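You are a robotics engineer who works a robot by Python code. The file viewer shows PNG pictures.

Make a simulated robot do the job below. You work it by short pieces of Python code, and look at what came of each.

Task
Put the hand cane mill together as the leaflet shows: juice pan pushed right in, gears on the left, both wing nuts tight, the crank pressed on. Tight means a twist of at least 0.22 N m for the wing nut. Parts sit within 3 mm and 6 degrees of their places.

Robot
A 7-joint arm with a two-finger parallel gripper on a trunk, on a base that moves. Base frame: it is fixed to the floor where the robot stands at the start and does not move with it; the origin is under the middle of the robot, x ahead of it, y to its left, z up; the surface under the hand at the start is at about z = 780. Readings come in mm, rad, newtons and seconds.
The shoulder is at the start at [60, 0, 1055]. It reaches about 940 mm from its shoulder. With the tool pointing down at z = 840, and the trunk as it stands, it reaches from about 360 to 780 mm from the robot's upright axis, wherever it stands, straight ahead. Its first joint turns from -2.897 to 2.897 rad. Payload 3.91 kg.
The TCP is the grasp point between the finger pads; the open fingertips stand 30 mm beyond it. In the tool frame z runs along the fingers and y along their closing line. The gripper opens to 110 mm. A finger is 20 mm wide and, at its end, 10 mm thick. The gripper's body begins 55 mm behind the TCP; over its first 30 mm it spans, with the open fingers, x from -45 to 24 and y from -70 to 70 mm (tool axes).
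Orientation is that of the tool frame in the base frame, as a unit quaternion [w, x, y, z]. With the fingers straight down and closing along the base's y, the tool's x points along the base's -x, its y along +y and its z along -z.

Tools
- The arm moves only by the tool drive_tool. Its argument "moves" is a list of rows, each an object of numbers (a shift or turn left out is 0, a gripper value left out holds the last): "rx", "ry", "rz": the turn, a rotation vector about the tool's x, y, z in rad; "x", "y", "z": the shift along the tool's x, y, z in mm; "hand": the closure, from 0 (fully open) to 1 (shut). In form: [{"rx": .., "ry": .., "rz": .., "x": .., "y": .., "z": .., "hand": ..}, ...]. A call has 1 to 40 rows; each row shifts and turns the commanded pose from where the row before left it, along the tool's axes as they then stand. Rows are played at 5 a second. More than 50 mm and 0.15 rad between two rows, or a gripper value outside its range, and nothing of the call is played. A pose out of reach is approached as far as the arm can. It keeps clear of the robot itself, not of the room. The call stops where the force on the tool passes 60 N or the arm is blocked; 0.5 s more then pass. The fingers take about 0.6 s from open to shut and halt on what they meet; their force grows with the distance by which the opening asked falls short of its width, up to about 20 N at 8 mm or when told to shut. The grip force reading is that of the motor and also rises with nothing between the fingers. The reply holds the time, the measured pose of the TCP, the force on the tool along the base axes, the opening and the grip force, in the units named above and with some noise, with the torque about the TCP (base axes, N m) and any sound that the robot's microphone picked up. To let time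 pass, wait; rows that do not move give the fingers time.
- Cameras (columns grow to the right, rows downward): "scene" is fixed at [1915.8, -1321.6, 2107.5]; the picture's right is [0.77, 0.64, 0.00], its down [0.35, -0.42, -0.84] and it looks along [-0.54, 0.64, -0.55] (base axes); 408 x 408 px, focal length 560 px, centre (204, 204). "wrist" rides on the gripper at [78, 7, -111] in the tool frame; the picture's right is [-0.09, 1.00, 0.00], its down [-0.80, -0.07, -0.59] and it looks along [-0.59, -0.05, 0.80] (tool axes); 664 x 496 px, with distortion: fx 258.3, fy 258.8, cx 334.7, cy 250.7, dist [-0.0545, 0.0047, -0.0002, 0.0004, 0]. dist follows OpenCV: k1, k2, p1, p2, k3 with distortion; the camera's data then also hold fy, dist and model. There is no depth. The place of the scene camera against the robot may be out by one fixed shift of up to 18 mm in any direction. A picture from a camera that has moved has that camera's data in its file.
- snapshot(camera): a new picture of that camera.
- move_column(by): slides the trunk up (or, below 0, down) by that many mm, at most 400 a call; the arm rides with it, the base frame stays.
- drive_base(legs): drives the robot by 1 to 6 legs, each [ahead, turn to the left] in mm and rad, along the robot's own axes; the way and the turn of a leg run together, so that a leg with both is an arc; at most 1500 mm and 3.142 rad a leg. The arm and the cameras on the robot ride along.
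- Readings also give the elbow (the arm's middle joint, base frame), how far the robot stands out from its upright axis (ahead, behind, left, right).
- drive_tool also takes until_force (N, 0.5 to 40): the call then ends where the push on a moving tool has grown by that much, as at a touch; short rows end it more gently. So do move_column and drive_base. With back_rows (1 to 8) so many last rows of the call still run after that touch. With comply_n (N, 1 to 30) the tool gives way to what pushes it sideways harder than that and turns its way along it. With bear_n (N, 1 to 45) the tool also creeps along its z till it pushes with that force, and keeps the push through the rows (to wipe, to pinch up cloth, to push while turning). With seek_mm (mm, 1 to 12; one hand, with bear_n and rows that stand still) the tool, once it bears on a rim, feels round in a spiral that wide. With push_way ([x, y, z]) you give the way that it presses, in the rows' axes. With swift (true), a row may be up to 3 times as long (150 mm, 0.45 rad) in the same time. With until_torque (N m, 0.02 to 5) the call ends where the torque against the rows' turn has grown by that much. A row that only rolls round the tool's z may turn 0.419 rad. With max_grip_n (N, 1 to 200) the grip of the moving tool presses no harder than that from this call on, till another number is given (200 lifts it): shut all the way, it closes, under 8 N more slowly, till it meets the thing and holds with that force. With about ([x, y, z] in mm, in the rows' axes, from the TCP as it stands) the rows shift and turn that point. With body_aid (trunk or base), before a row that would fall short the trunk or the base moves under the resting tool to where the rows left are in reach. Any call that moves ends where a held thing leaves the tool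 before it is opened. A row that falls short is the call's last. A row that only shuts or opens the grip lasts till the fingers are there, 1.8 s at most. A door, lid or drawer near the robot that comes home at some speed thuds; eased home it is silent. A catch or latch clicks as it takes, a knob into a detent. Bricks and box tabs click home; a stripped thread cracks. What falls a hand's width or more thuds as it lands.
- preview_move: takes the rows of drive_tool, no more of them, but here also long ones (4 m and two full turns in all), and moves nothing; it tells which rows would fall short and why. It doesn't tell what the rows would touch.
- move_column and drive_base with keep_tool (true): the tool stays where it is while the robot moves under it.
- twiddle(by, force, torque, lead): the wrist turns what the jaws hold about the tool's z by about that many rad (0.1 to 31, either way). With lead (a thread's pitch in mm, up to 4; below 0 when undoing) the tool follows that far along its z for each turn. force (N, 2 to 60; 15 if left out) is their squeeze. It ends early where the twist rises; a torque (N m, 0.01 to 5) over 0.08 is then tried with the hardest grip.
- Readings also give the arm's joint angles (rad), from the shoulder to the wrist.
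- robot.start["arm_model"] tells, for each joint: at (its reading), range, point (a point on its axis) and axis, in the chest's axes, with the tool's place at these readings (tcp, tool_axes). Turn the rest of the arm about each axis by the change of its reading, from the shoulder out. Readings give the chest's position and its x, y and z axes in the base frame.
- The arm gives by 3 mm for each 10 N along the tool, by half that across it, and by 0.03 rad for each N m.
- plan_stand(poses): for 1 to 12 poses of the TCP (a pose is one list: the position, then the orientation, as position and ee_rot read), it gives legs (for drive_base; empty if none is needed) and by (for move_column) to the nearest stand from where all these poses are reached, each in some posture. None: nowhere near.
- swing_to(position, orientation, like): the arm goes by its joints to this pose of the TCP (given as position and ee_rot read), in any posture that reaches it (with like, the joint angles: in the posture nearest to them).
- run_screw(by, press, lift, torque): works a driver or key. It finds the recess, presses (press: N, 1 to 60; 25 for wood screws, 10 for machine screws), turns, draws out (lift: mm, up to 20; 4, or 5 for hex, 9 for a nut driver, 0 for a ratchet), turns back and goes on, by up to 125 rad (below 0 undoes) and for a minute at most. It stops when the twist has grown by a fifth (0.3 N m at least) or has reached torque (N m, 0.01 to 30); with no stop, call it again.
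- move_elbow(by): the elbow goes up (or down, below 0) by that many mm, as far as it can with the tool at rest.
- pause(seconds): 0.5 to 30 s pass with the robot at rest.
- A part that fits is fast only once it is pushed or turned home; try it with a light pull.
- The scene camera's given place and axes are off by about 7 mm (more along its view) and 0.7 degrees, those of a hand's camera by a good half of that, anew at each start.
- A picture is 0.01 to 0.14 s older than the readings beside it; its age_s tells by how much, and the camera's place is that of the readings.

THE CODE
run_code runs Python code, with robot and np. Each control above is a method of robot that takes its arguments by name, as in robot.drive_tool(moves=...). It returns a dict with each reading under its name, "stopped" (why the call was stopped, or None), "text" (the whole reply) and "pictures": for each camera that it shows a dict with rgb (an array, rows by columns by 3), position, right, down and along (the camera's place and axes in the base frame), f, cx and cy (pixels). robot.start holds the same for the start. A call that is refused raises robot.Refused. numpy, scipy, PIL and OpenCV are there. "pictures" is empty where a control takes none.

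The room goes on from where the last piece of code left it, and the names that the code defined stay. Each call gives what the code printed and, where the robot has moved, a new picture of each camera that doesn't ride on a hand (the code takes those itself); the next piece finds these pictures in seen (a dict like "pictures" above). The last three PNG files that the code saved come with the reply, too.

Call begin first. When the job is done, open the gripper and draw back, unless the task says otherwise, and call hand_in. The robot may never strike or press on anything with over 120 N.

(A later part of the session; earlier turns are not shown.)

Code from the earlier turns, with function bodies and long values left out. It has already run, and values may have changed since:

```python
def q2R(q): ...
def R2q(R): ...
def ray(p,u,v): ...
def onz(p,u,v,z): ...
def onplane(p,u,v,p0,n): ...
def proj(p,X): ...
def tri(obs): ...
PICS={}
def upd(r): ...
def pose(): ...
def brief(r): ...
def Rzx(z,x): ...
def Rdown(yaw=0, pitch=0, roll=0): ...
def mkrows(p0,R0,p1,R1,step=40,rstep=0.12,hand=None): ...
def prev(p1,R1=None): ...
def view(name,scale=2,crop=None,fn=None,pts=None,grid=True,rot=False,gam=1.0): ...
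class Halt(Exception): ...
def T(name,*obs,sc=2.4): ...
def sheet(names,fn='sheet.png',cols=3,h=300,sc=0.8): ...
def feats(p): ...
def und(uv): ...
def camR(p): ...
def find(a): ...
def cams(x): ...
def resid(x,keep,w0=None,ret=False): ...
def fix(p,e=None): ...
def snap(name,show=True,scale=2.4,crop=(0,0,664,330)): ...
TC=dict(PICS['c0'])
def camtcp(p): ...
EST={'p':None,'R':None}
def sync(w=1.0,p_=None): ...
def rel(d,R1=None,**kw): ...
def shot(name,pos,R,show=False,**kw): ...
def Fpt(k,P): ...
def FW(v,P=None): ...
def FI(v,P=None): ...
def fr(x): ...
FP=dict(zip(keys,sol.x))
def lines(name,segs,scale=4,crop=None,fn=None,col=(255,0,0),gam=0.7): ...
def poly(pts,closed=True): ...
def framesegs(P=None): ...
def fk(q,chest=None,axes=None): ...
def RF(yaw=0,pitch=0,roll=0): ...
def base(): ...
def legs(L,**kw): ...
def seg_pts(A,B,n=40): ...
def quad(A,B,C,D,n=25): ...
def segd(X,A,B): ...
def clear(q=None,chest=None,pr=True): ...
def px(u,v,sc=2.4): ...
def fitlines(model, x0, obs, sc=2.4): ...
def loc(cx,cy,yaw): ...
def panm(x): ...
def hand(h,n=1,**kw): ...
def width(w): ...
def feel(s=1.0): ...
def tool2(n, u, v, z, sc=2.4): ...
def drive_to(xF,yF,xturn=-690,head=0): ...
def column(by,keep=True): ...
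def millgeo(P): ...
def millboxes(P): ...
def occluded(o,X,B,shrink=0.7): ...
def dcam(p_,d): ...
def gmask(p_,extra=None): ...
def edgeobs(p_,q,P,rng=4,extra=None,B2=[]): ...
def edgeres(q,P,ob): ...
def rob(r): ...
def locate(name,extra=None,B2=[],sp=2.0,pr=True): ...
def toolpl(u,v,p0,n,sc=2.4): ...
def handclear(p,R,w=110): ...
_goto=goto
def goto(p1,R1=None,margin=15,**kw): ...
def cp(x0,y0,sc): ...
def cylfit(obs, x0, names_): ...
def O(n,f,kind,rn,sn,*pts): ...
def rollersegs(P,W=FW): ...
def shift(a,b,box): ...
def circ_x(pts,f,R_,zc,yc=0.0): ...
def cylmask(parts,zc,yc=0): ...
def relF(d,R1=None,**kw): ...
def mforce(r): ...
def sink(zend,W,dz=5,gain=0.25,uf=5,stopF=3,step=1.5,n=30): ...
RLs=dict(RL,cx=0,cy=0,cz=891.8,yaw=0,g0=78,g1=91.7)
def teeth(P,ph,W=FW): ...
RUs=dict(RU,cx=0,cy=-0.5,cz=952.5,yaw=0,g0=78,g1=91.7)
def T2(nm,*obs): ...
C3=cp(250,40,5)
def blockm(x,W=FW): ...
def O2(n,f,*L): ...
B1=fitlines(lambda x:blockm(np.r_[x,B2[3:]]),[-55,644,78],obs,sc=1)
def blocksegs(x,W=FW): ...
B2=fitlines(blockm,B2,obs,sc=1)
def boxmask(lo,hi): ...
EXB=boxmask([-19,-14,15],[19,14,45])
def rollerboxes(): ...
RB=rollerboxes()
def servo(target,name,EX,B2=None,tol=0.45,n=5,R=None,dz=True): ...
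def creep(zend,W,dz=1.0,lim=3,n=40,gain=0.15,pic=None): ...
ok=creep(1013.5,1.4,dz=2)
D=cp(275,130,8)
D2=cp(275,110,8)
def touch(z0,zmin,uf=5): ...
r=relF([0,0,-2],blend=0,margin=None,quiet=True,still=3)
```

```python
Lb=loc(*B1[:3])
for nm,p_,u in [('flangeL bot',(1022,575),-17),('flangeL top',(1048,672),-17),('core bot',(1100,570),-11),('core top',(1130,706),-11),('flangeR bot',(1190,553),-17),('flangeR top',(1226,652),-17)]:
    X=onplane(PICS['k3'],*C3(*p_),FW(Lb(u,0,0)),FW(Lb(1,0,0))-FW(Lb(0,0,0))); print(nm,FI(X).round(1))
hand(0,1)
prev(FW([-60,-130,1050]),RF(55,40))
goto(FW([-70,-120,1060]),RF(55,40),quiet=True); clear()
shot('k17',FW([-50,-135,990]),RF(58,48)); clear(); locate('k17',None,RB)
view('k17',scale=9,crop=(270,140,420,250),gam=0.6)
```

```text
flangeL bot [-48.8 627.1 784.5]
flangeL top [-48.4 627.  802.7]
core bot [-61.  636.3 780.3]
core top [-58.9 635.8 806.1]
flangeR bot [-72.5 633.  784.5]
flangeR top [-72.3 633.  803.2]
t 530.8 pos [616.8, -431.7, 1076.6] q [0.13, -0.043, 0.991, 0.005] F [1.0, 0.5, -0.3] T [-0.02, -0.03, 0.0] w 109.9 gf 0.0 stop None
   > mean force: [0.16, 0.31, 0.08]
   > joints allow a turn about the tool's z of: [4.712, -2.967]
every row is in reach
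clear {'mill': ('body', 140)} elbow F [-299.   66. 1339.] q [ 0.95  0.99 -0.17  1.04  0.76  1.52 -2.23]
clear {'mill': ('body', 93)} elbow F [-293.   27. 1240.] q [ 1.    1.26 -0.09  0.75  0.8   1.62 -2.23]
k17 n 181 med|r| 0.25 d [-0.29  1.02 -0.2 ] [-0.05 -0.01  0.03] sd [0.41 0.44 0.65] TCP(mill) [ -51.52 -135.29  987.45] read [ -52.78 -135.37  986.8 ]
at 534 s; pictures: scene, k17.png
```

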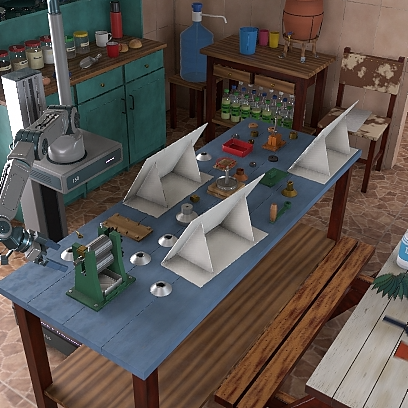

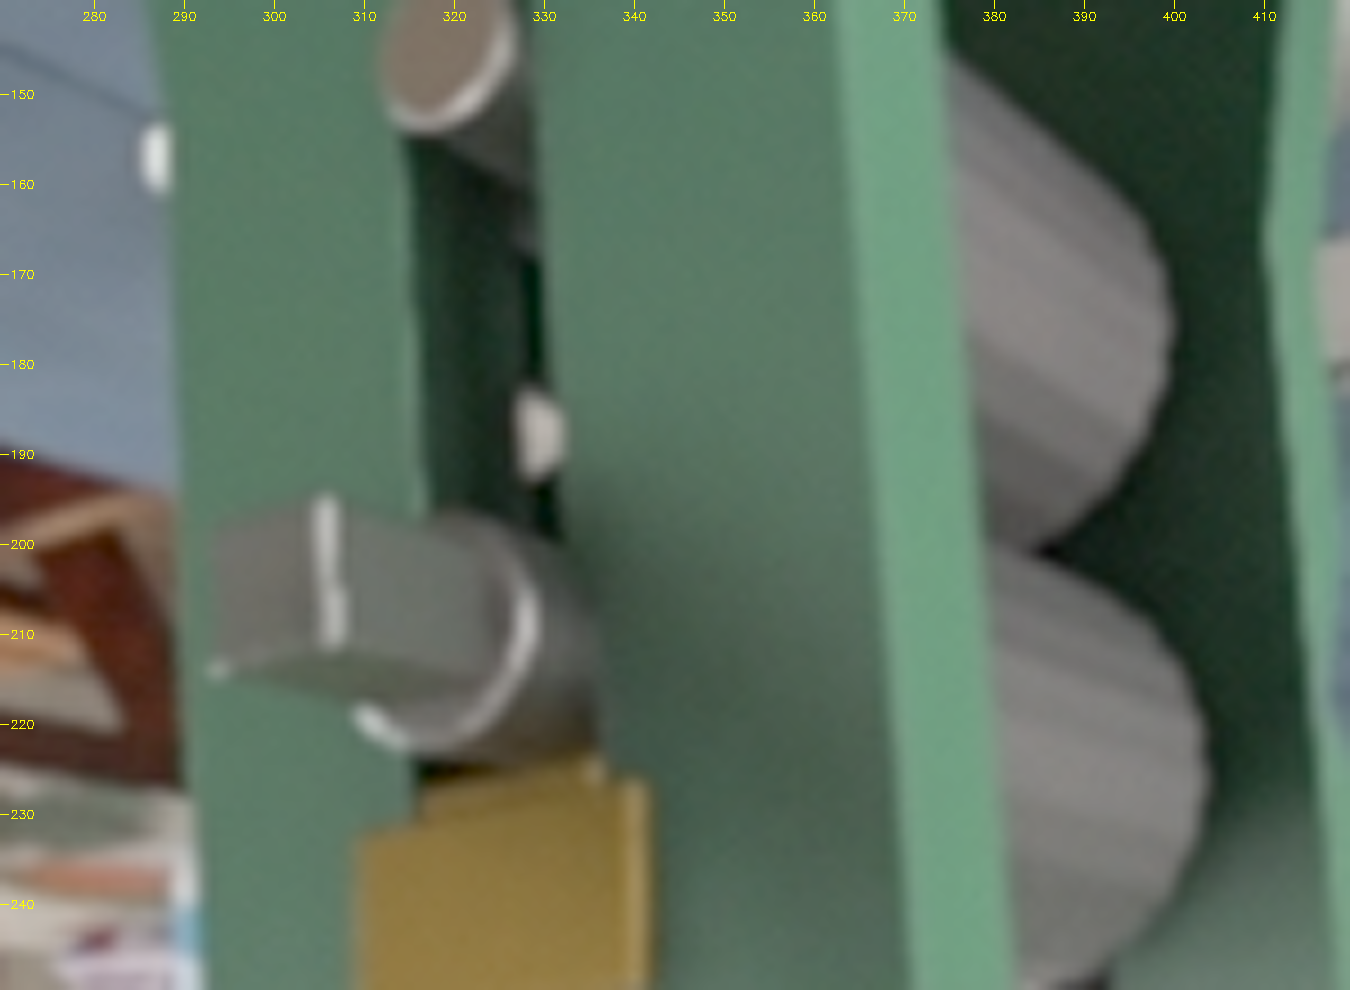

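```python
goto(FW([-70,-120,1070]),RF(50,30),quiet=True); clear()
goto(FW([-60,100,1110]),RF(30,0),quiet=True); clear()
goto(FW([-10,500,1110]),RF(60,0),quiet=True,hand=width(50)); clear()
goto(FW([-30,640,1000]),RF(76,0),quiet=True); clear()
goto(FW([-50,646,920]),RF(76,0),quiet=True,step=20); clear()
shot('m1',FW([B1[0],B1[1],865]),RF(B1[2],0),step=15); clear()
B1[3:] if len(B1)>3 else None
lines('m1',blocksegs(np.r_[B1[:3],B2[3:]]),scale=8,crop=(270,130,400,240),gam=0.6)
```

```text
clear {'mill': ('body', 144)} elbow F [-287.   93. 1366.] q [ 0.86  0.91 -0.26  1.14  0.71  1.38 -2.15]
clear {'mill': ('body', 164)} elbow F [-290.  307. 1483.] q [ 0.09  0.48 -0.55  1.78  0.3   0.97 -1.28]
clear {'leaf1': ('body', 137)} elbow F [-313.  442. 1485.] q [-0.56  0.46 -0.31  1.74  0.17  0.97 -0.86]
clear {'leaf1': ('body2', 45), 'leaf2': ('body2', 194)} elbow F [-277.  518. 1426.] q [-0.71  0.7  -0.19  1.66  0.17  0.79 -0.88]
Traceback (most recent call last):
  File "code82", line 6, in <module>
    goto(FW([-50,646,920]),RF(76,0),quiet=True,step=20); clear()
    ~~~~^^^^^^^^^^^^^^^^^^^^^^^^^^^^^^^^^^^^^^^^^^^^^^^
  File "code51", line 16, in goto
    if m[0]<margin and m[0]<c[0][0]-1: raise Halt('path too close: %s'%(m,))
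                                       ^^^^^^^^^^^^^^^^^^^^^^^^^^^^^^^^^^^^^
Halt: path too close: (np.float64(1.6571580520051725), 'leaf1', 'body2')
at 542 s; pictures: scene
```

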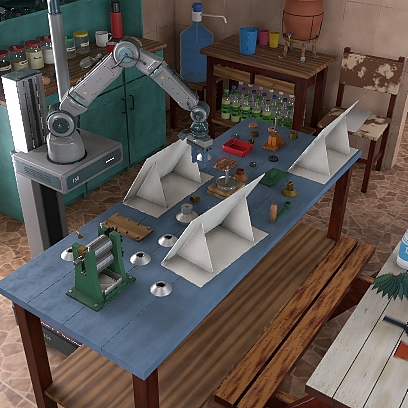

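```python
X1,_=tri([(PICS['r1'],*px(638,552)),(PICS['r2'],*px(250,256))]); print('leaflet top corners',FI(X1),FI(tri([(PICS['a1'],183,252),(PICS['w0'],523,278)])[0]))
for u,v in [(72,430),(588,415),(130,333),(520,316)]:
    print([onplane(TC,u,v,[x,0,0],[1,0,0]).round(0).tolist() for x in (25,32)])
goto(FW([5,635,1000]),RF(76,0),quiet=True); clear()
goto(FW([5,635,845]),RF(76,0),quiet=True,step=15); clear()
for x in (-20,-35):
    goto(FW([x,640,845]),RF(76,0),quiet=True,step=8,still=2); c=clear()
    if c['leaf1'][1]<30: break
snap('m1',show=False)
lines('m1',blocksegs(np.r_[B1[:3],B2[3:]]),scale=8,crop=(280,140,410,250),gam=0.6)
```

```text
leaflet top corners [-145.365  867.331 1045.747] [-166.     461.347 1062.28 ]
[[25.0, -47.0, -101.0], [32.0, -40.0, -104.0]]
[[25.0, 50.0, -101.0], [32.0, 44.0, -103.0]]
[[25.0, -50.0, -78.0], [32.0, -42.0, -83.0]]
[[25.0, 50.0, -79.0], [32.0, 44.0, -84.0]]
clear {'leaf1': ('body2', 72), 'leaf2': ('body2', 163)} elbow F [-259.  519. 1411.] q [-0.67  0.76 -0.2   1.55  0.18  0.85 -0.93]
clear {'leaf1': ('fore2', 85), 'leaf2': ('body2', 93)} elbow F [-204.  546. 1316.] q [-0.63  1.05 -0.14  1.5   0.22  0.61 -0.96]
clear {'leaf1': ('fore2', 65), 'leaf2': ('body2', 119)} elbow F [-216.  552. 1330.] q [-0.66  1.01 -0.14  1.59  0.22  0.55 -0.93]
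clear {'leaf1': ('fore2', 54), 'leaf2': ('body2', 131)} elbow F [-222.  553. 1336.] q [-0.67  1.   -0.13  1.64  0.22  0.52 -0.92]
at 547 s; pictures: scene, m1_o.png
```

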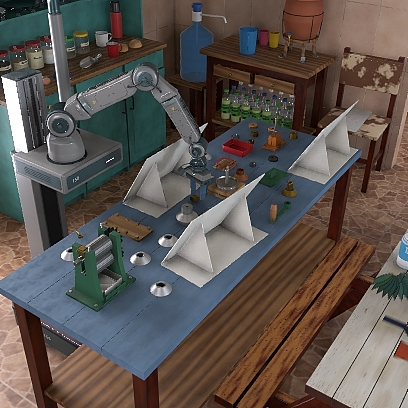

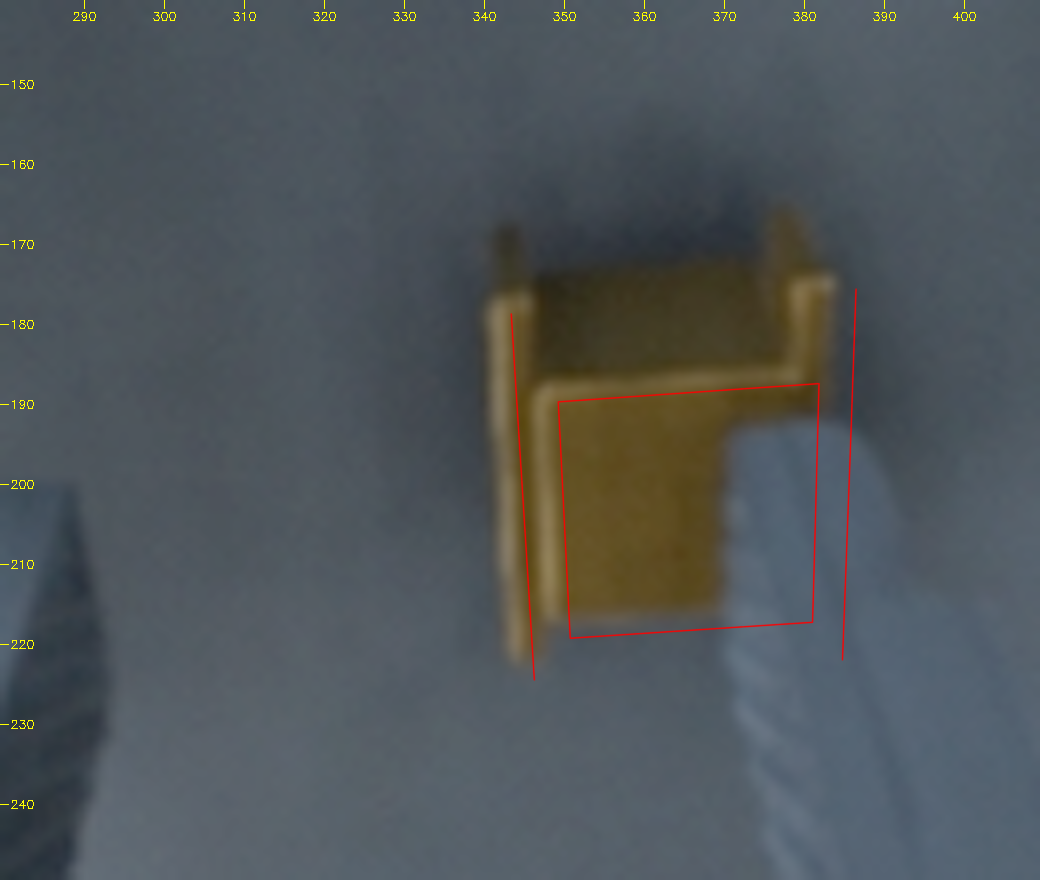

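```python
D=cp(280,140,8)
obs=O2('m1',D,(('c',-1,-1),(533,384)),(('c',-1,1),(803,367)),(('c',1,-1),(545,622)),(('f',-1,-1),(487,298)),(('f',-1,1),(838,276)),(('f',1,-1),(505,665)))
B1n=fitlines(lambda x:blockm(np.r_[x,808,B2[4:8],803.5]),B1[:3],obs,sc=1)
c=0.7*B1n+0.3*B1[:3]
goto(FW([c[0],c[1],845]),RF(c[2],0),quiet=True,step=6,margin=8); clear()
goto(FW([c[0],c[1],825]),RF(c[2],0),quiet=True,step=5,until_force=4,still=2); clear()
snap('m2',show=False); view('m2',scale=8,crop=(270,165,400,280),gam=0.6)
```

```text
fit [-55.16 644.68  74.93] rms 0.41 max 0.72
clear {'leaf1': ('body2', 37), 'leaf2': ('body2', 149)} elbow F [-229.  557. 1342.] q [-0.69  0.98 -0.12  1.7   0.24  0.48 -0.91]
clear {'leaf1': ('fore2', 32), 'leaf2': ('body2', 140)} elbow F [-223.  561. 1328.] q [-0.69  1.02 -0.12  1.68  0.24  0.46 -0.9 ]
at 550 s; pictures: scene, m2.png
```

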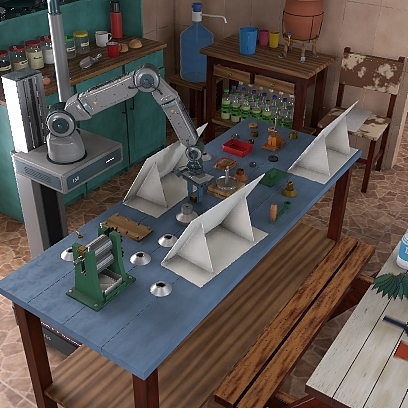

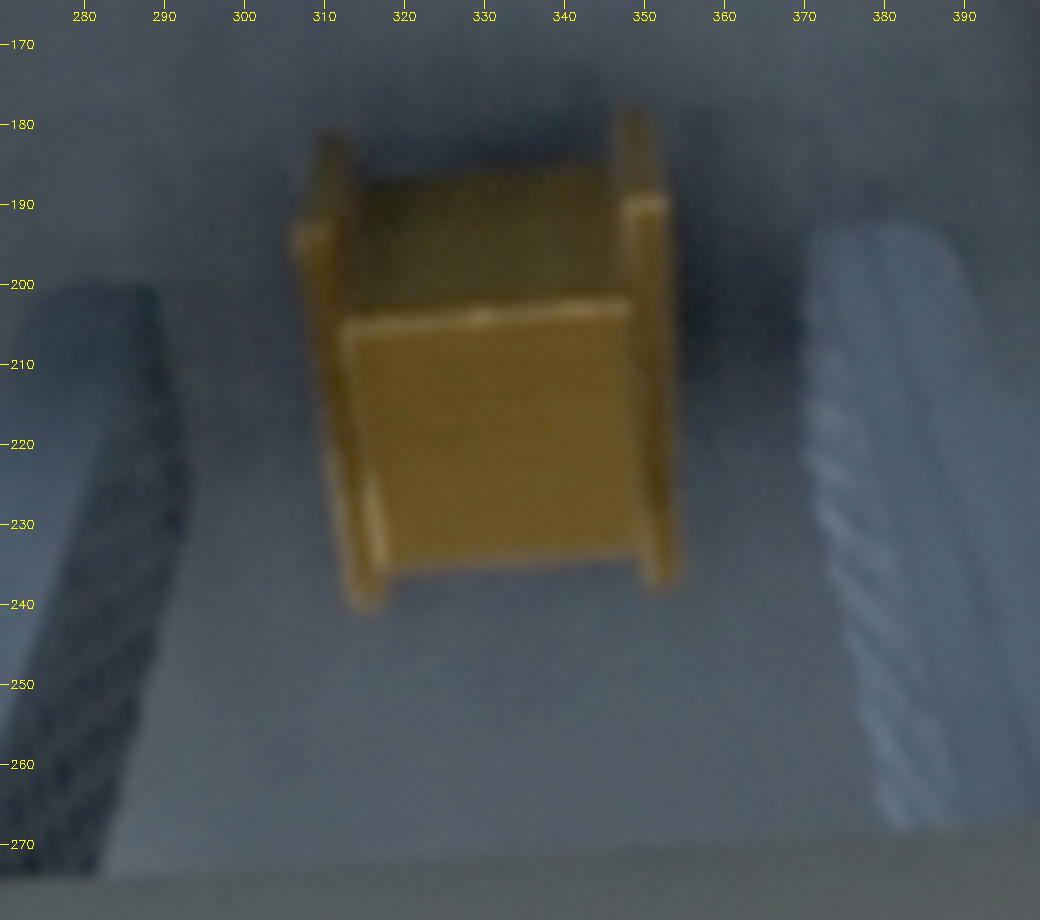

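```python
hand(1,3)
rel([0,0,15],step=5,quiet=True,margin=8); feel(0.5); snap('m3',show=False); print(shift('k6','m3',(303,175,356,242)))
goto(FW([5,635,845]),quiet=True,step=10); clear()
goto(FW([10,620,1000]),quiet=True,step=12); clear()
goto(FW([10,500,1090]),RF(45,0),quiet=True,step=15); clear()
goto(FW([0,200,1080]),RF(0,0),step=20,quiet=True); clear()
goto(FW([0,59.8,1065]),RF(0,0),step=20,quiet=True,still=2); clear()
snap('m4',show=False); locate('m4',EXB,RB); print(shift('m3','m4',(308,185,353,238)),shift('k7','m4',(308,185,353,238)))
view('m3',scale=10,crop=(285,165,385,255),gam=0.55)
view('m4',scale=8,crop=(275,110,395,255),gam=0.6)
```

```text
t 551.3 pos [609.2, 256.2, 824.4] q [0.0, -0.645, 0.765, 0.0] F [-0.2, 0.2, 0.1] T [0.01, 0.0, -0.03] w 26.7 gf 19.8 stop None
   > mean force: [-0.25, -0.14, 0.15]
   > joints allow a turn about the tool's z of: [4.538, -3.142]
pos [609.4, 257.3, 839.9] F(mill) [-55.7 646.  839.9] ['mean force: [0.06, 0.15, -1.54]'] T [0.01, 0.03, -0.01] w 26.7 gf 20.0
(-0.01, 0.68, 0.652)
clear {'leaf1': ('fore2', 86), 'leaf2': ('body2', 92)} elbow F [-204.  545. 1318.] q [-0.63  1.05 -0.15  1.5   0.23  0.61 -0.95]
clear {'leaf1': ('body2', 76), 'leaf2': ('body2', 155)} elbow F [-255.  510. 1412.] q [-0.64  0.76 -0.2   1.57  0.18  0.84 -0.94]
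clear {'leaf1': ('body', 139), 'leaf2': ('body', 179)} elbow F [-294.  456. 1467.] q [-0.57  0.54 -0.38  1.69  0.24  0.96 -0.68]
clear {'leaf2': ('body', 192), 'mill': ('body', 144)} elbow F [-257.  359. 1462.] q [-0.16  0.57 -0.61  1.76  0.4   0.94 -0.62]
clear {'mill': ('body', 118)} elbow F [-222.  285. 1426.] q [ 0.14  0.72 -0.59  1.55  0.45  1.01 -0.86]
m4 n 145 med|r| 0.21 d [-0.97 -0.14 -0.15] [-0.01 -0.03  0.06] sd [0.48 0.43 0.43] TCP(mill) [  -2.15   61.63 1065.41] read [  -1.84   60.71 1065.2 ]
(-0.41, -0.44, 0.717) (-0.14, 0.87, 0.958)
at 567 s; pictures: scene, m3.png, m4.png
```

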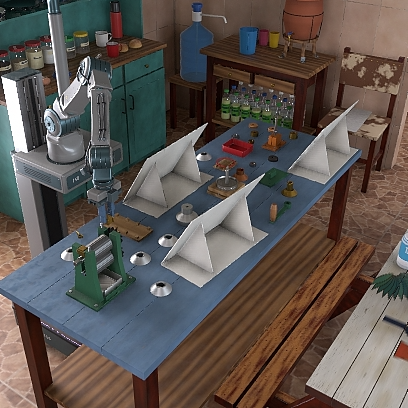

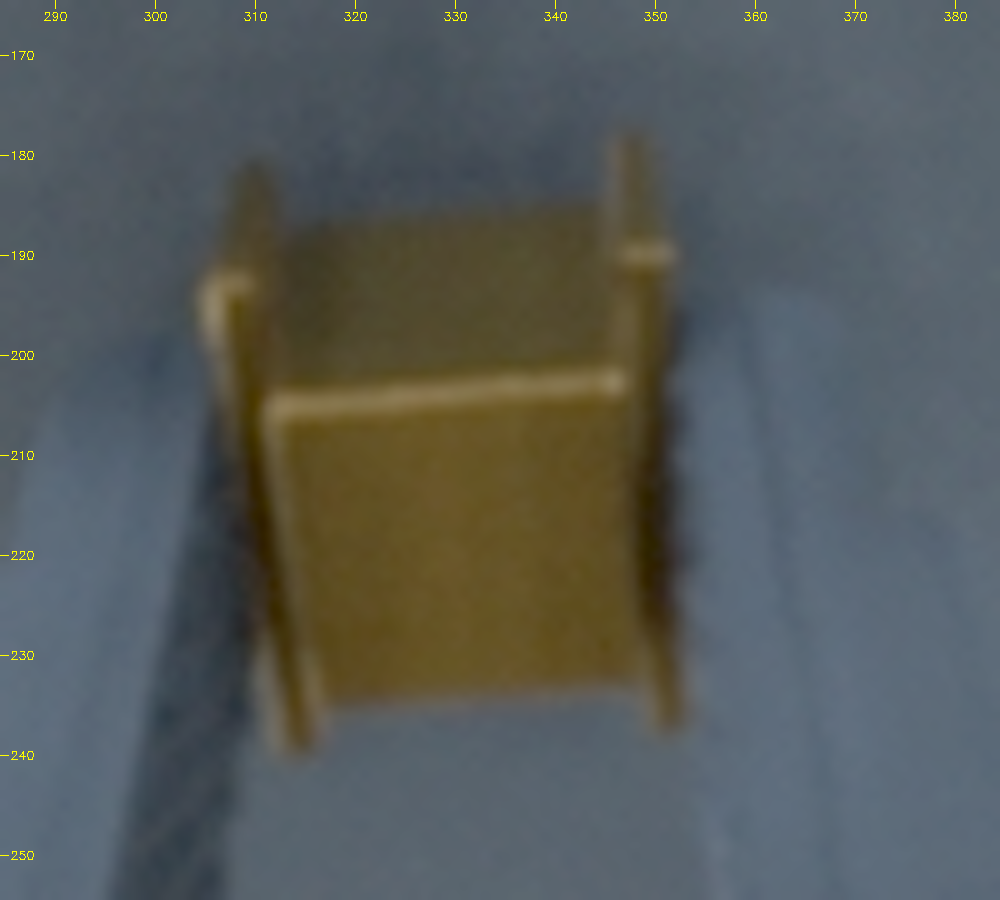

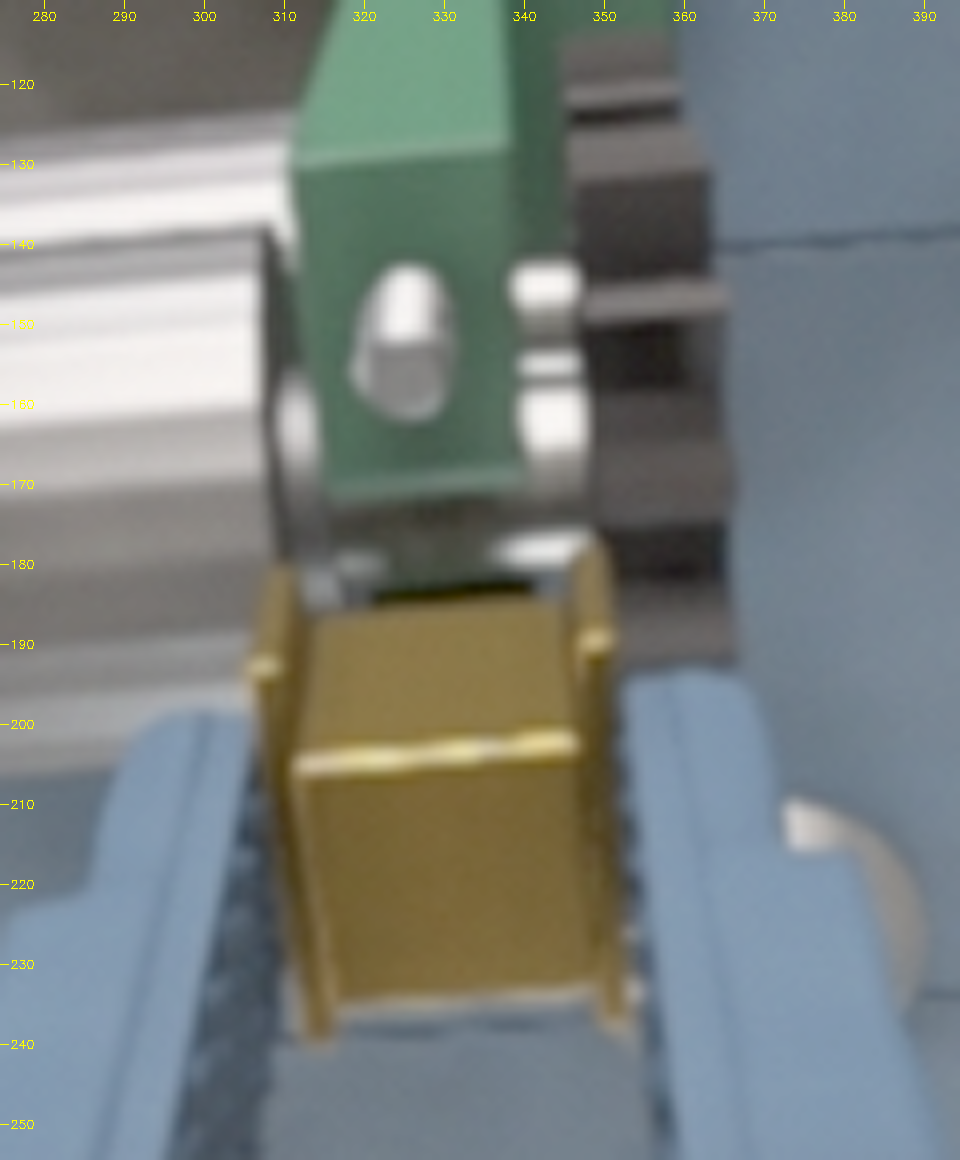

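```python
relF([2,-1.8,-26],step=6,quiet=True,blend=0,margin=None,still=2,until_force=4)
servo([0.2,59.5,1038.5],'m5',EXB,tol=0.35)
view('m5',scale=8,crop=(275,130,395,255),gam=0.6)
ok=creep(EST['p'][2]-9,1.45,dz=1.5)
snap('m6',show=False); t,_=locate('m6',EXB,RB); view('m6',scale=8,crop=(275,130,395,255),gam=0.6)
```

```text
servo err [-0.2   0.37  0.39] rot [-0.08  0.07 -0.18]
servo err [-0.34  0.24  0.1 ] rot [-0.14  0.07 -0.2 ]
[   1.    57.7 1036.2] [-0.2 -0.3 -1.2] [0.0, 0.01, -0.01] 26.7
[   0.7   58.7 1035.2] [-0.1  0.3 -1.2] [-0.02, -0.01, 0.0] 26.7
[   0.4   58.3 1033.2] [-0.4 -0.2 -0.8] [-0.04, 0.03, 0.01] 26.7
[   0.2   58.4 1032.9] [-2.8  0.2  3.6] [-0.03, 0.04, -0.01] 26.7
m6 n 146 med|r| 0.25 d [-1.65  0.19  1.04] [-0.02 -0.1   0.03] sd [0.42 0.34 0.37] TCP(mill) [   0.76   59.13 1034.22] read [   0.17   58.43 1032.9 ]
at 572 s; pictures: scene, m5.png, m6.png
```

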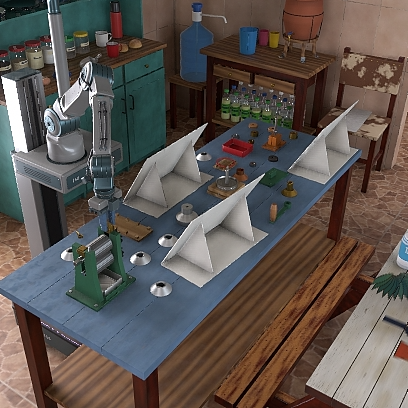

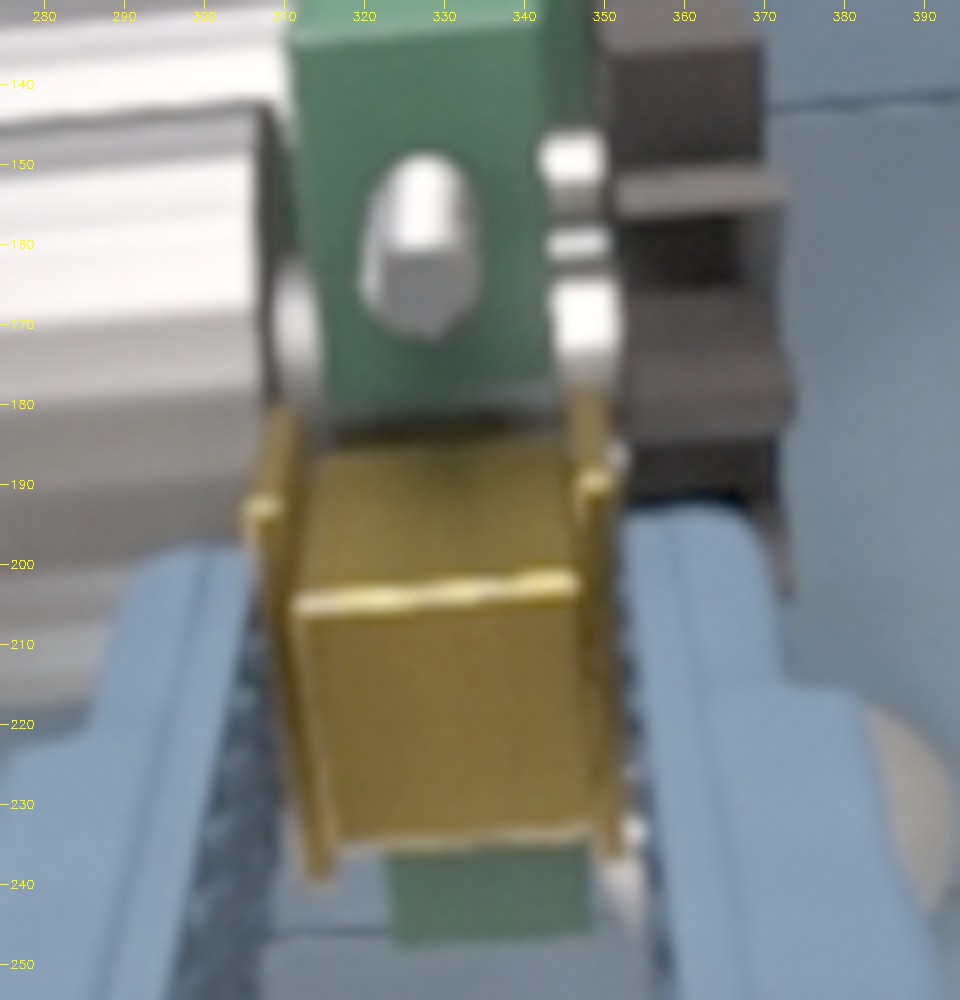

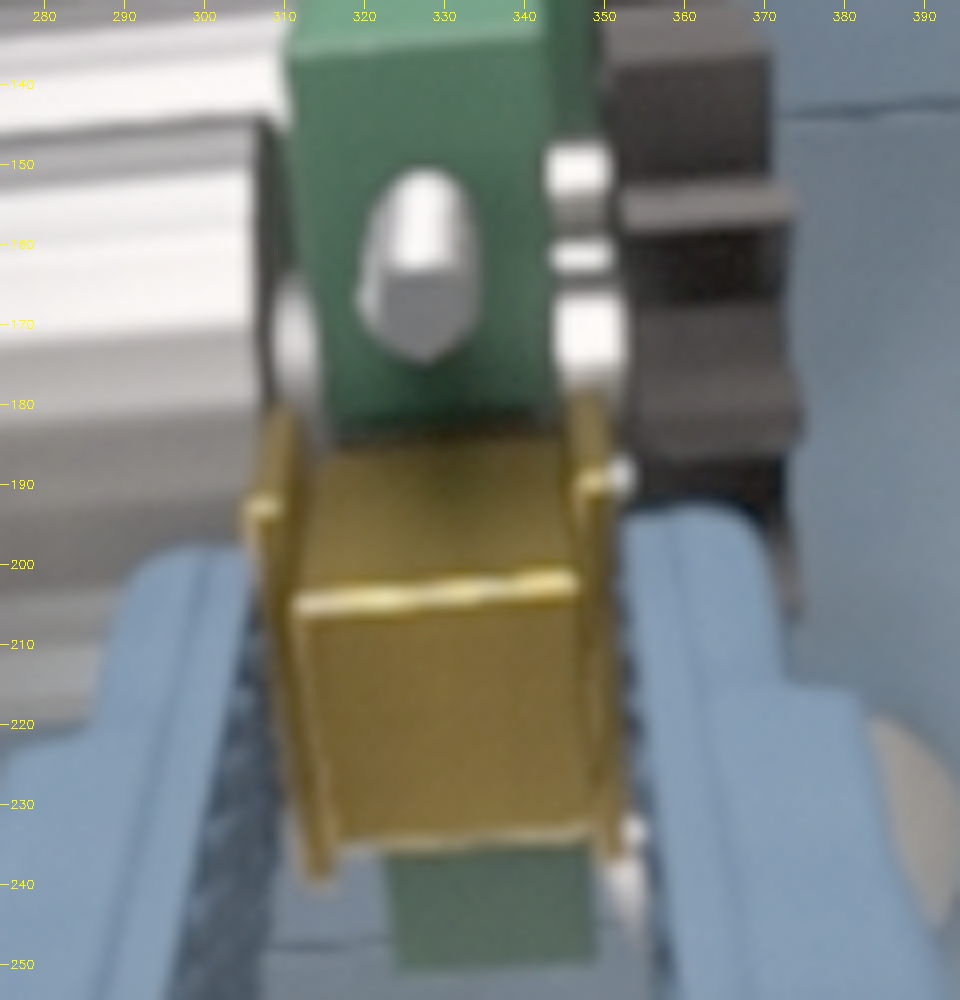

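```python
r=relF([-1.0,0,1.0],blend=0,margin=None,quiet=True,still=3); print(mforce(r))
snap('m7',show=False); t,_=locate('m7',EXB,RB)
ok=creep(EST['p'][2]-6,1.45,dz=1.0)
snap('m8',show=False); t,_=locate('m8',EXB,RB); view('m8',scale=8,crop=(275,130,395,255),gam=0.6)
```

```text
[-0.834 -0.458 -1.38 ]
m7 n 155 med|r| 0.22 d [-0.82  0.04  0.36] [-0.03 -0.07  0.07] sd [0.41 0.33 0.34] TCP(mill) [   0.59   59.2  1033.46] read [   1.8    58.79 1032.8 ]
[   0.2   58.4 1031.1] [-0.2 -0.1 -1.4] [0.01, -0.01, -0.02] 26.7
[   0.2   58.3 1031.1] [ 0.3  0.1 -1.3] [-0.04, 0.0, 0.0] 26.7
[   1.3   57.7 1030.1] [-0.5 -0.3 -1.4] [0.02, 0.01, -0.01] 26.7
[   0.5   59.9 1028.9] [-0.2  0.4 -1.3] [0.02, 0.06, -0.05] 26.7
[   0.5   58.  1027.9] [-0.4  0.8 -1.2] [0.01, 0.01, -0.02] 26.7
[   0.    59.  1025.7] [-0.4  0.4 -1.5] [0.02, 0.03, 0.01] 26.7
m8 n 151 med|r| 0.22 d [ 1.07 -1.07  0.67] [-0.01 -0.11  0.03] sd [0.39 0.32 0.35] TCP(mill) [   0.51   59.04 1027.12] read [   0.02   59.04 1025.7 ]
at 579 s; pictures: scene, m8.png
```

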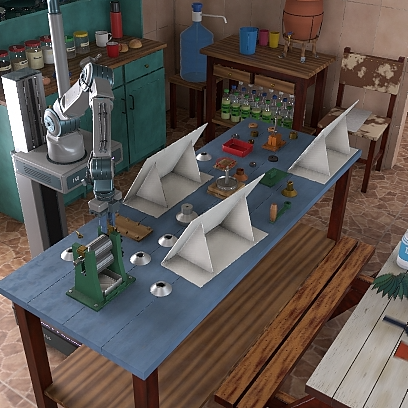

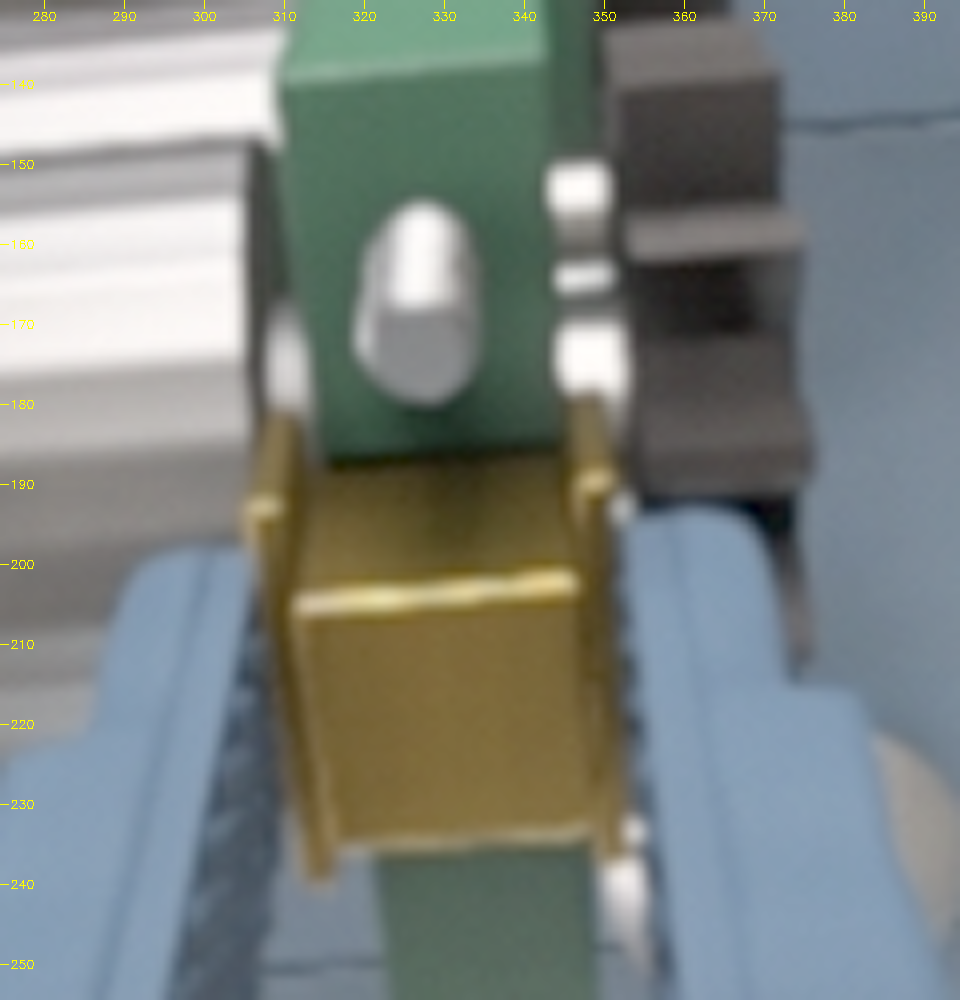

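```python
ok=creep(1018.5,1.45,dz=2)
hand(width(35),3)
relF([0,0,22],step=8,quiet=True,margin=None,still=2)
snap('m9',show=False); locate('m9',None,RB); view('m9',scale=8,crop=(275,110,395,235),gam=0.6)
hand(1,2)
r=touch(1034,1015,6); r=relF([0,0,-2],blend=0,margin=None,quiet=True,still=3); print(mforce(r)); snap('m10',show=False); locate('m10',None,RB)
relF([0,0,40],step=8,margin=None,quiet=True); hand(0,1)
shot('m11',FW([0,0,1065]),RF(0,0)); locate('m11',None,RB); view('m11',scale=5,crop=(210,60,470,250),gam=0.6)
```

```text
[   0.8   58.9 1023.9] [-0.6  0.2 -1.4] [0.01, 0.01, 0.01] 26.7
[   0.6   59.  1021.5] [-0.5 -0.1 -1.1] [-0.01, -0.02, 0.01] 26.7
[   0.9   58.3 1019.7] [-0.7  0.1 -1.5] [0.01, 0.05, -0.04] 26.7
[   0.7   58.7 1018.3] [-0.1  0.1 -0.9] [-0.02, 0.02, -0.02] 26.7
[  -0.3   59.  1016.6] [-0.5  0.2 -1.1] [0.0, 0.02, 0.02] 26.7
t 584.4 pos [716.3, -322.6, 1016.6] q [0.0, -0.044, 0.999, 0.002] F [-0.2, -0.4, 1.1] T [0.01, 0.03, 0.02] w 34.8 gf 0.0 stop None
   > mean force: [0.2, -0.15, 0.11]
   > joints allow a turn about the tool's z of: [4.189, -3.142]
m9 n 168 med|r| 0.24 d [-0.82 -0.35 -0.75] [ 0.02 -0.08  0.04] sd [0.42 0.34 0.33] TCP(mill) [   0.82   58.66 1039.13] read [   0.51   57.8  1038.9 ]
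t 586.5 pos [717.2, -323.8, 1039.0] q [0.0, -0.044, 0.999, 0.002] F [0.5, 0.5, 0.1] T [0.02, -0.01, 0.03] w 0.0 gf 15.6 stop None
   > mean force: [0.21, -0.01, 0.14]
   > joints allow a turn about the tool's z of: [4.189, -3.142]
t 591.1 pos [718.5, -323.3, 1021.9] q [0.001, -0.044, 0.999, 0.002] F [1.0, -0.2, 1.6] T [0.01, -0.02, -0.04] w 0.0 gf 15.8 stop stopped in row 16: the force on the tool changed by as much as was asked; the commanded pose now lies on the row's line, as far along as the tool got
   > joints allow a turn about the tool's z of: [4.189, -3.142]
   > stopped in row 16: the force on the tool changed by as much as was asked; the commanded pose now lies on the row's line, as far along as the tool got
[ 1.753 -0.386  4.92 ]
m10 n 149 med|r| 0.25 d [ 0.26 -1.13  0.14] [-0.04 -0.08  0.05] sd [0.38 0.31 0.35] TCP(mill) [   0.35   59.25 1022.17] read [   0.48   58.6  1022.3 ]
t 594.8 pos [716.1, -322.0, 1059.1] q [0.0, -0.045, 0.999, 0.001] F [0.4, -0.6, -0.5] T [-0.02, 0.04, -0.04] w 109.7 gf 0.1 stop None
   > mean force: [0.14, 0.05, -0.13]
   > joints allow a turn about the tool's z of: [4.189, -3.142]
m11 n 199 med|r| 0.18 d [-2.85 -0.02  0.28] [-0.   -0.02  0.01] sd [0.36 0.39 0.43] TCP(mill) [  -1.67   -0.59 1065.12] read [  -1.55   -0.85 1064.9 ]
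at 596 s; pictures: scene, m9.png, m11.png
```

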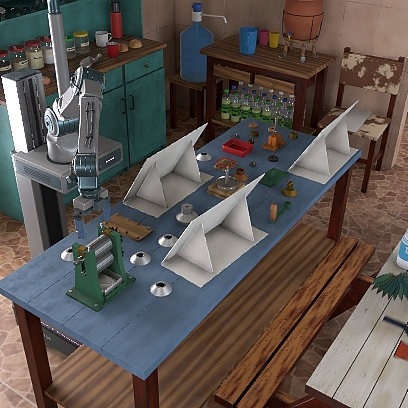

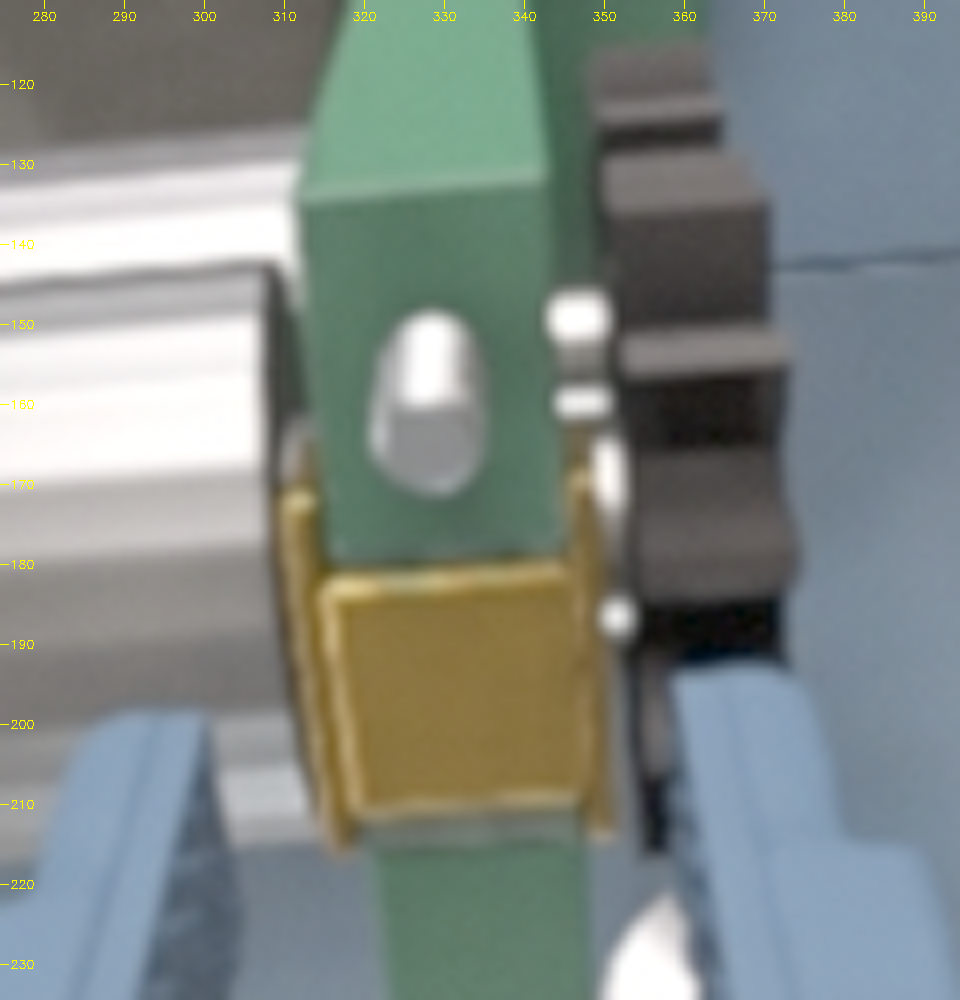

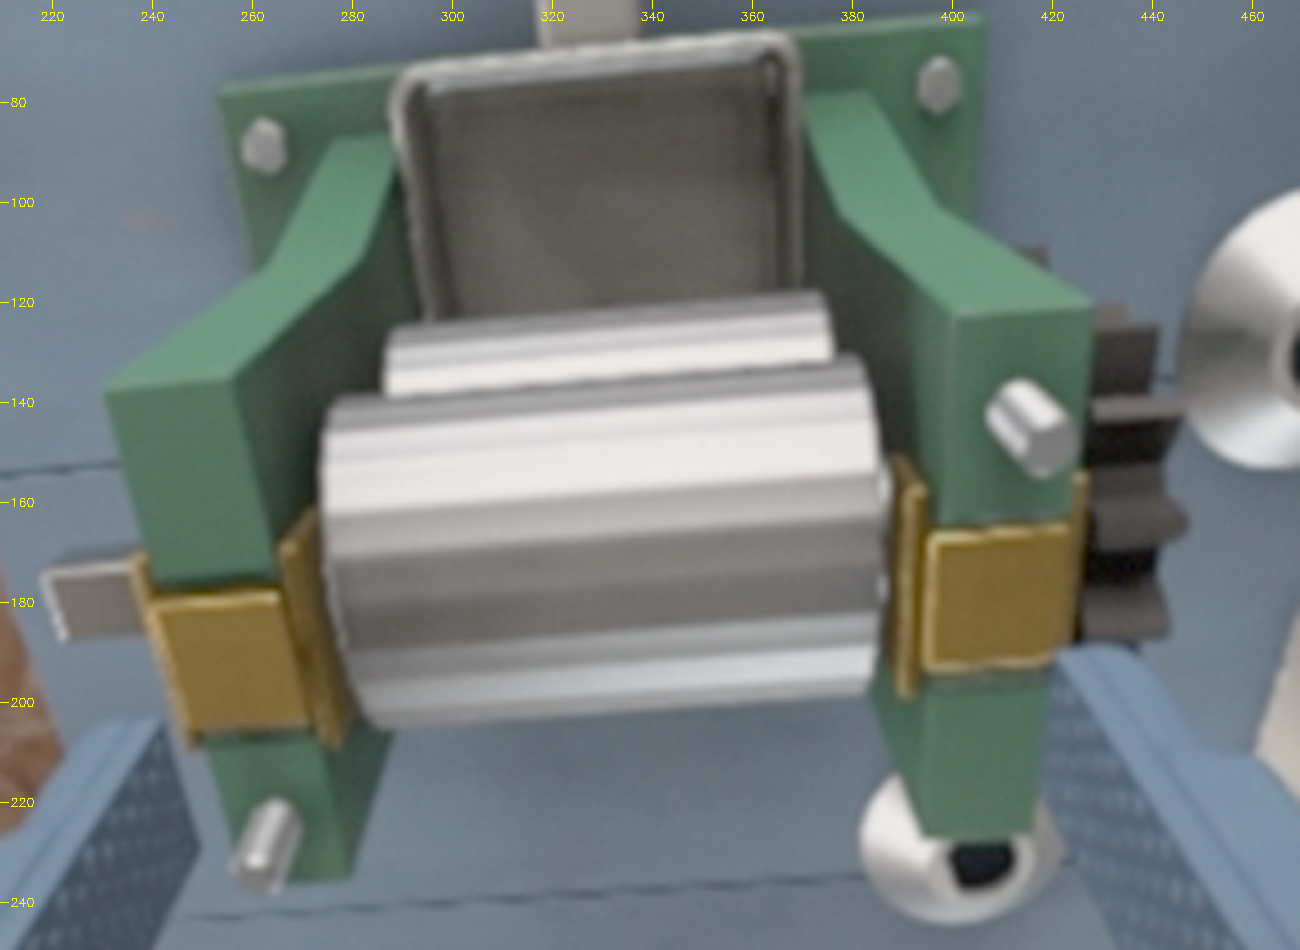

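```python
hand(1,1)
def probe(x,y,z0,zmin,name='t',push=1.5):
    goto(FW([x,y,max(EST['p'][2],1045)]),margin=None,quiet=True)
    goto(FW([x,y,z0]),margin=None,quiet=True,step=8,blend=0.3)
    r=_goto(FW(np.r_[FI(EST['p'])[:2],zmin]),quiet=True,step=1,until_force=5,ok=True,blend=0)
    r=relF([0,0,-push],blend=0,margin=None,quiet=True,still=3); F=mforce(r); snap(name,show=False); t,_=locate(name,None,RB,pr=False)
    print('PROBE',x,y,'F',F.round(1),'cam',FI(t).round(2),'read',FI(r['position']).round(2))
    goto(FW(np.r_[FI(EST['p'])[:2],1045]),margin=None,quiet=True,step=8)
import io,contextlib
def quietly(f,*a,**k):
    b=io.StringIO()
    with contextlib.redirect_stdout(b): out=f(*a,**k)
    print('\n'.join(l for l in b.getvalue().split('\n') if l.startswith('PROBE'))); return out
quietly(probe,0,-30,1018,1005); quietly(probe,0,30,1018,1005)
quietly(probe,0,-60,1029,1015)
```

```text
t 597.0 pos [720.0, -382.0, 1065.4] q [-0.003, -0.046, 0.999, 0.0] F [-0.1, 0.8, 0.2] T [-0.01, 0.01, 0.01] w 0.0 gf 15.8 stop None
   > mean force: [-0.07, -0.27, -0.25]
   > joints allow a turn about the tool's z of: [4.363, -2.967]
PROBE 0 -30 F [0.1 0.1 2.7] cam [  -0.02  -29.22 1013.25] read [   0.73  -30.67 1012.7 ]
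PROBE 0 30 F [-0.6  0.1  2.9] cam [  -0.32   30.98 1012.54] read [  -0.93   30.12 1012.4 ]
PROBE 0 -60 F [0.4 0.8 4.2] cam [   0.37  -58.97 1024.63] read [   0.2   -60.64 1025.5 ]
at 617 s; pictures: scene
```

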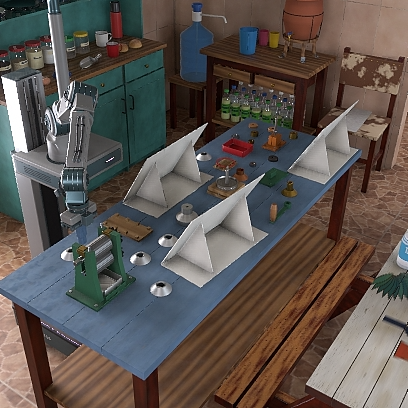

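```python
D=cp(270,140,9); ny=FW([0,1,0])-FW([0,0,0])
for yy in(-101.5,-102.5,-103.5):
    P_=np.array([FI(onplane(PICS['k17L'],*D(*p_),FW([0,yy,0]),ny)) for p_ in[(325,497),(335,643),(217,670),(212,520)]]); print(yy,P_.round(1).tolist(),P_.mean(0))
for nm,p_,yy in [('core bottom front',(597,755),-70.8),('core bottom back',(420,790),-70.8),('flange bot front',(630,780),-73.8),('flange bot back',(360,845),-73.8),('journal end top',(430,745),-79.5),('journal end front',(532,620),-79.5)]:
    print(nm,FI(onplane(PICS['k17L'],*D(*p_),FW([0,yy,0]),ny)).round(1))
lines('k17L',rollersegs(dict(RUs,cz=952.5,e=79))+rollersegs(RLs)+[FW(e) for e in millgeo(FP) if e[0][1]<-60 and e[0][2]>880],scale=8,crop=(275,130,415,280),gam=0.6)
```

```text
-101.5 [[-6.3, -101.5, 946.0], [-6.6, -101.5, 958.8], [7.2, -101.5, 958.5], [7.1, -101.5, 945.0]] [   0.364 -101.5    952.094]
-102.5 [[-7.1, -102.5, 946.4], [-7.5, -102.5, 959.2], [6.3, -102.5, 958.9], [6.1, -102.5, 945.4]] [  -0.548 -102.5    952.482]
-103.5 [[-8.0, -103.5, 946.9], [-8.3, -103.5, 959.5], [5.3, -103.5, 959.2], [5.2, -103.5, 945.8]] [  -1.459 -103.5    952.871]
core bottom front [-11.7 -70.8 965.3]
core bottom back [  9.8 -70.8 965.2]
flange bot front [-17.3 -73.8 969. ]
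flange bot back [ 15.4 -73.8 970.3]
journal end top [  1.3 -79.5 963.3]
journal end front [-11.4 -79.5 953.9]
at 617 s; pictures: k17L_o.png
```

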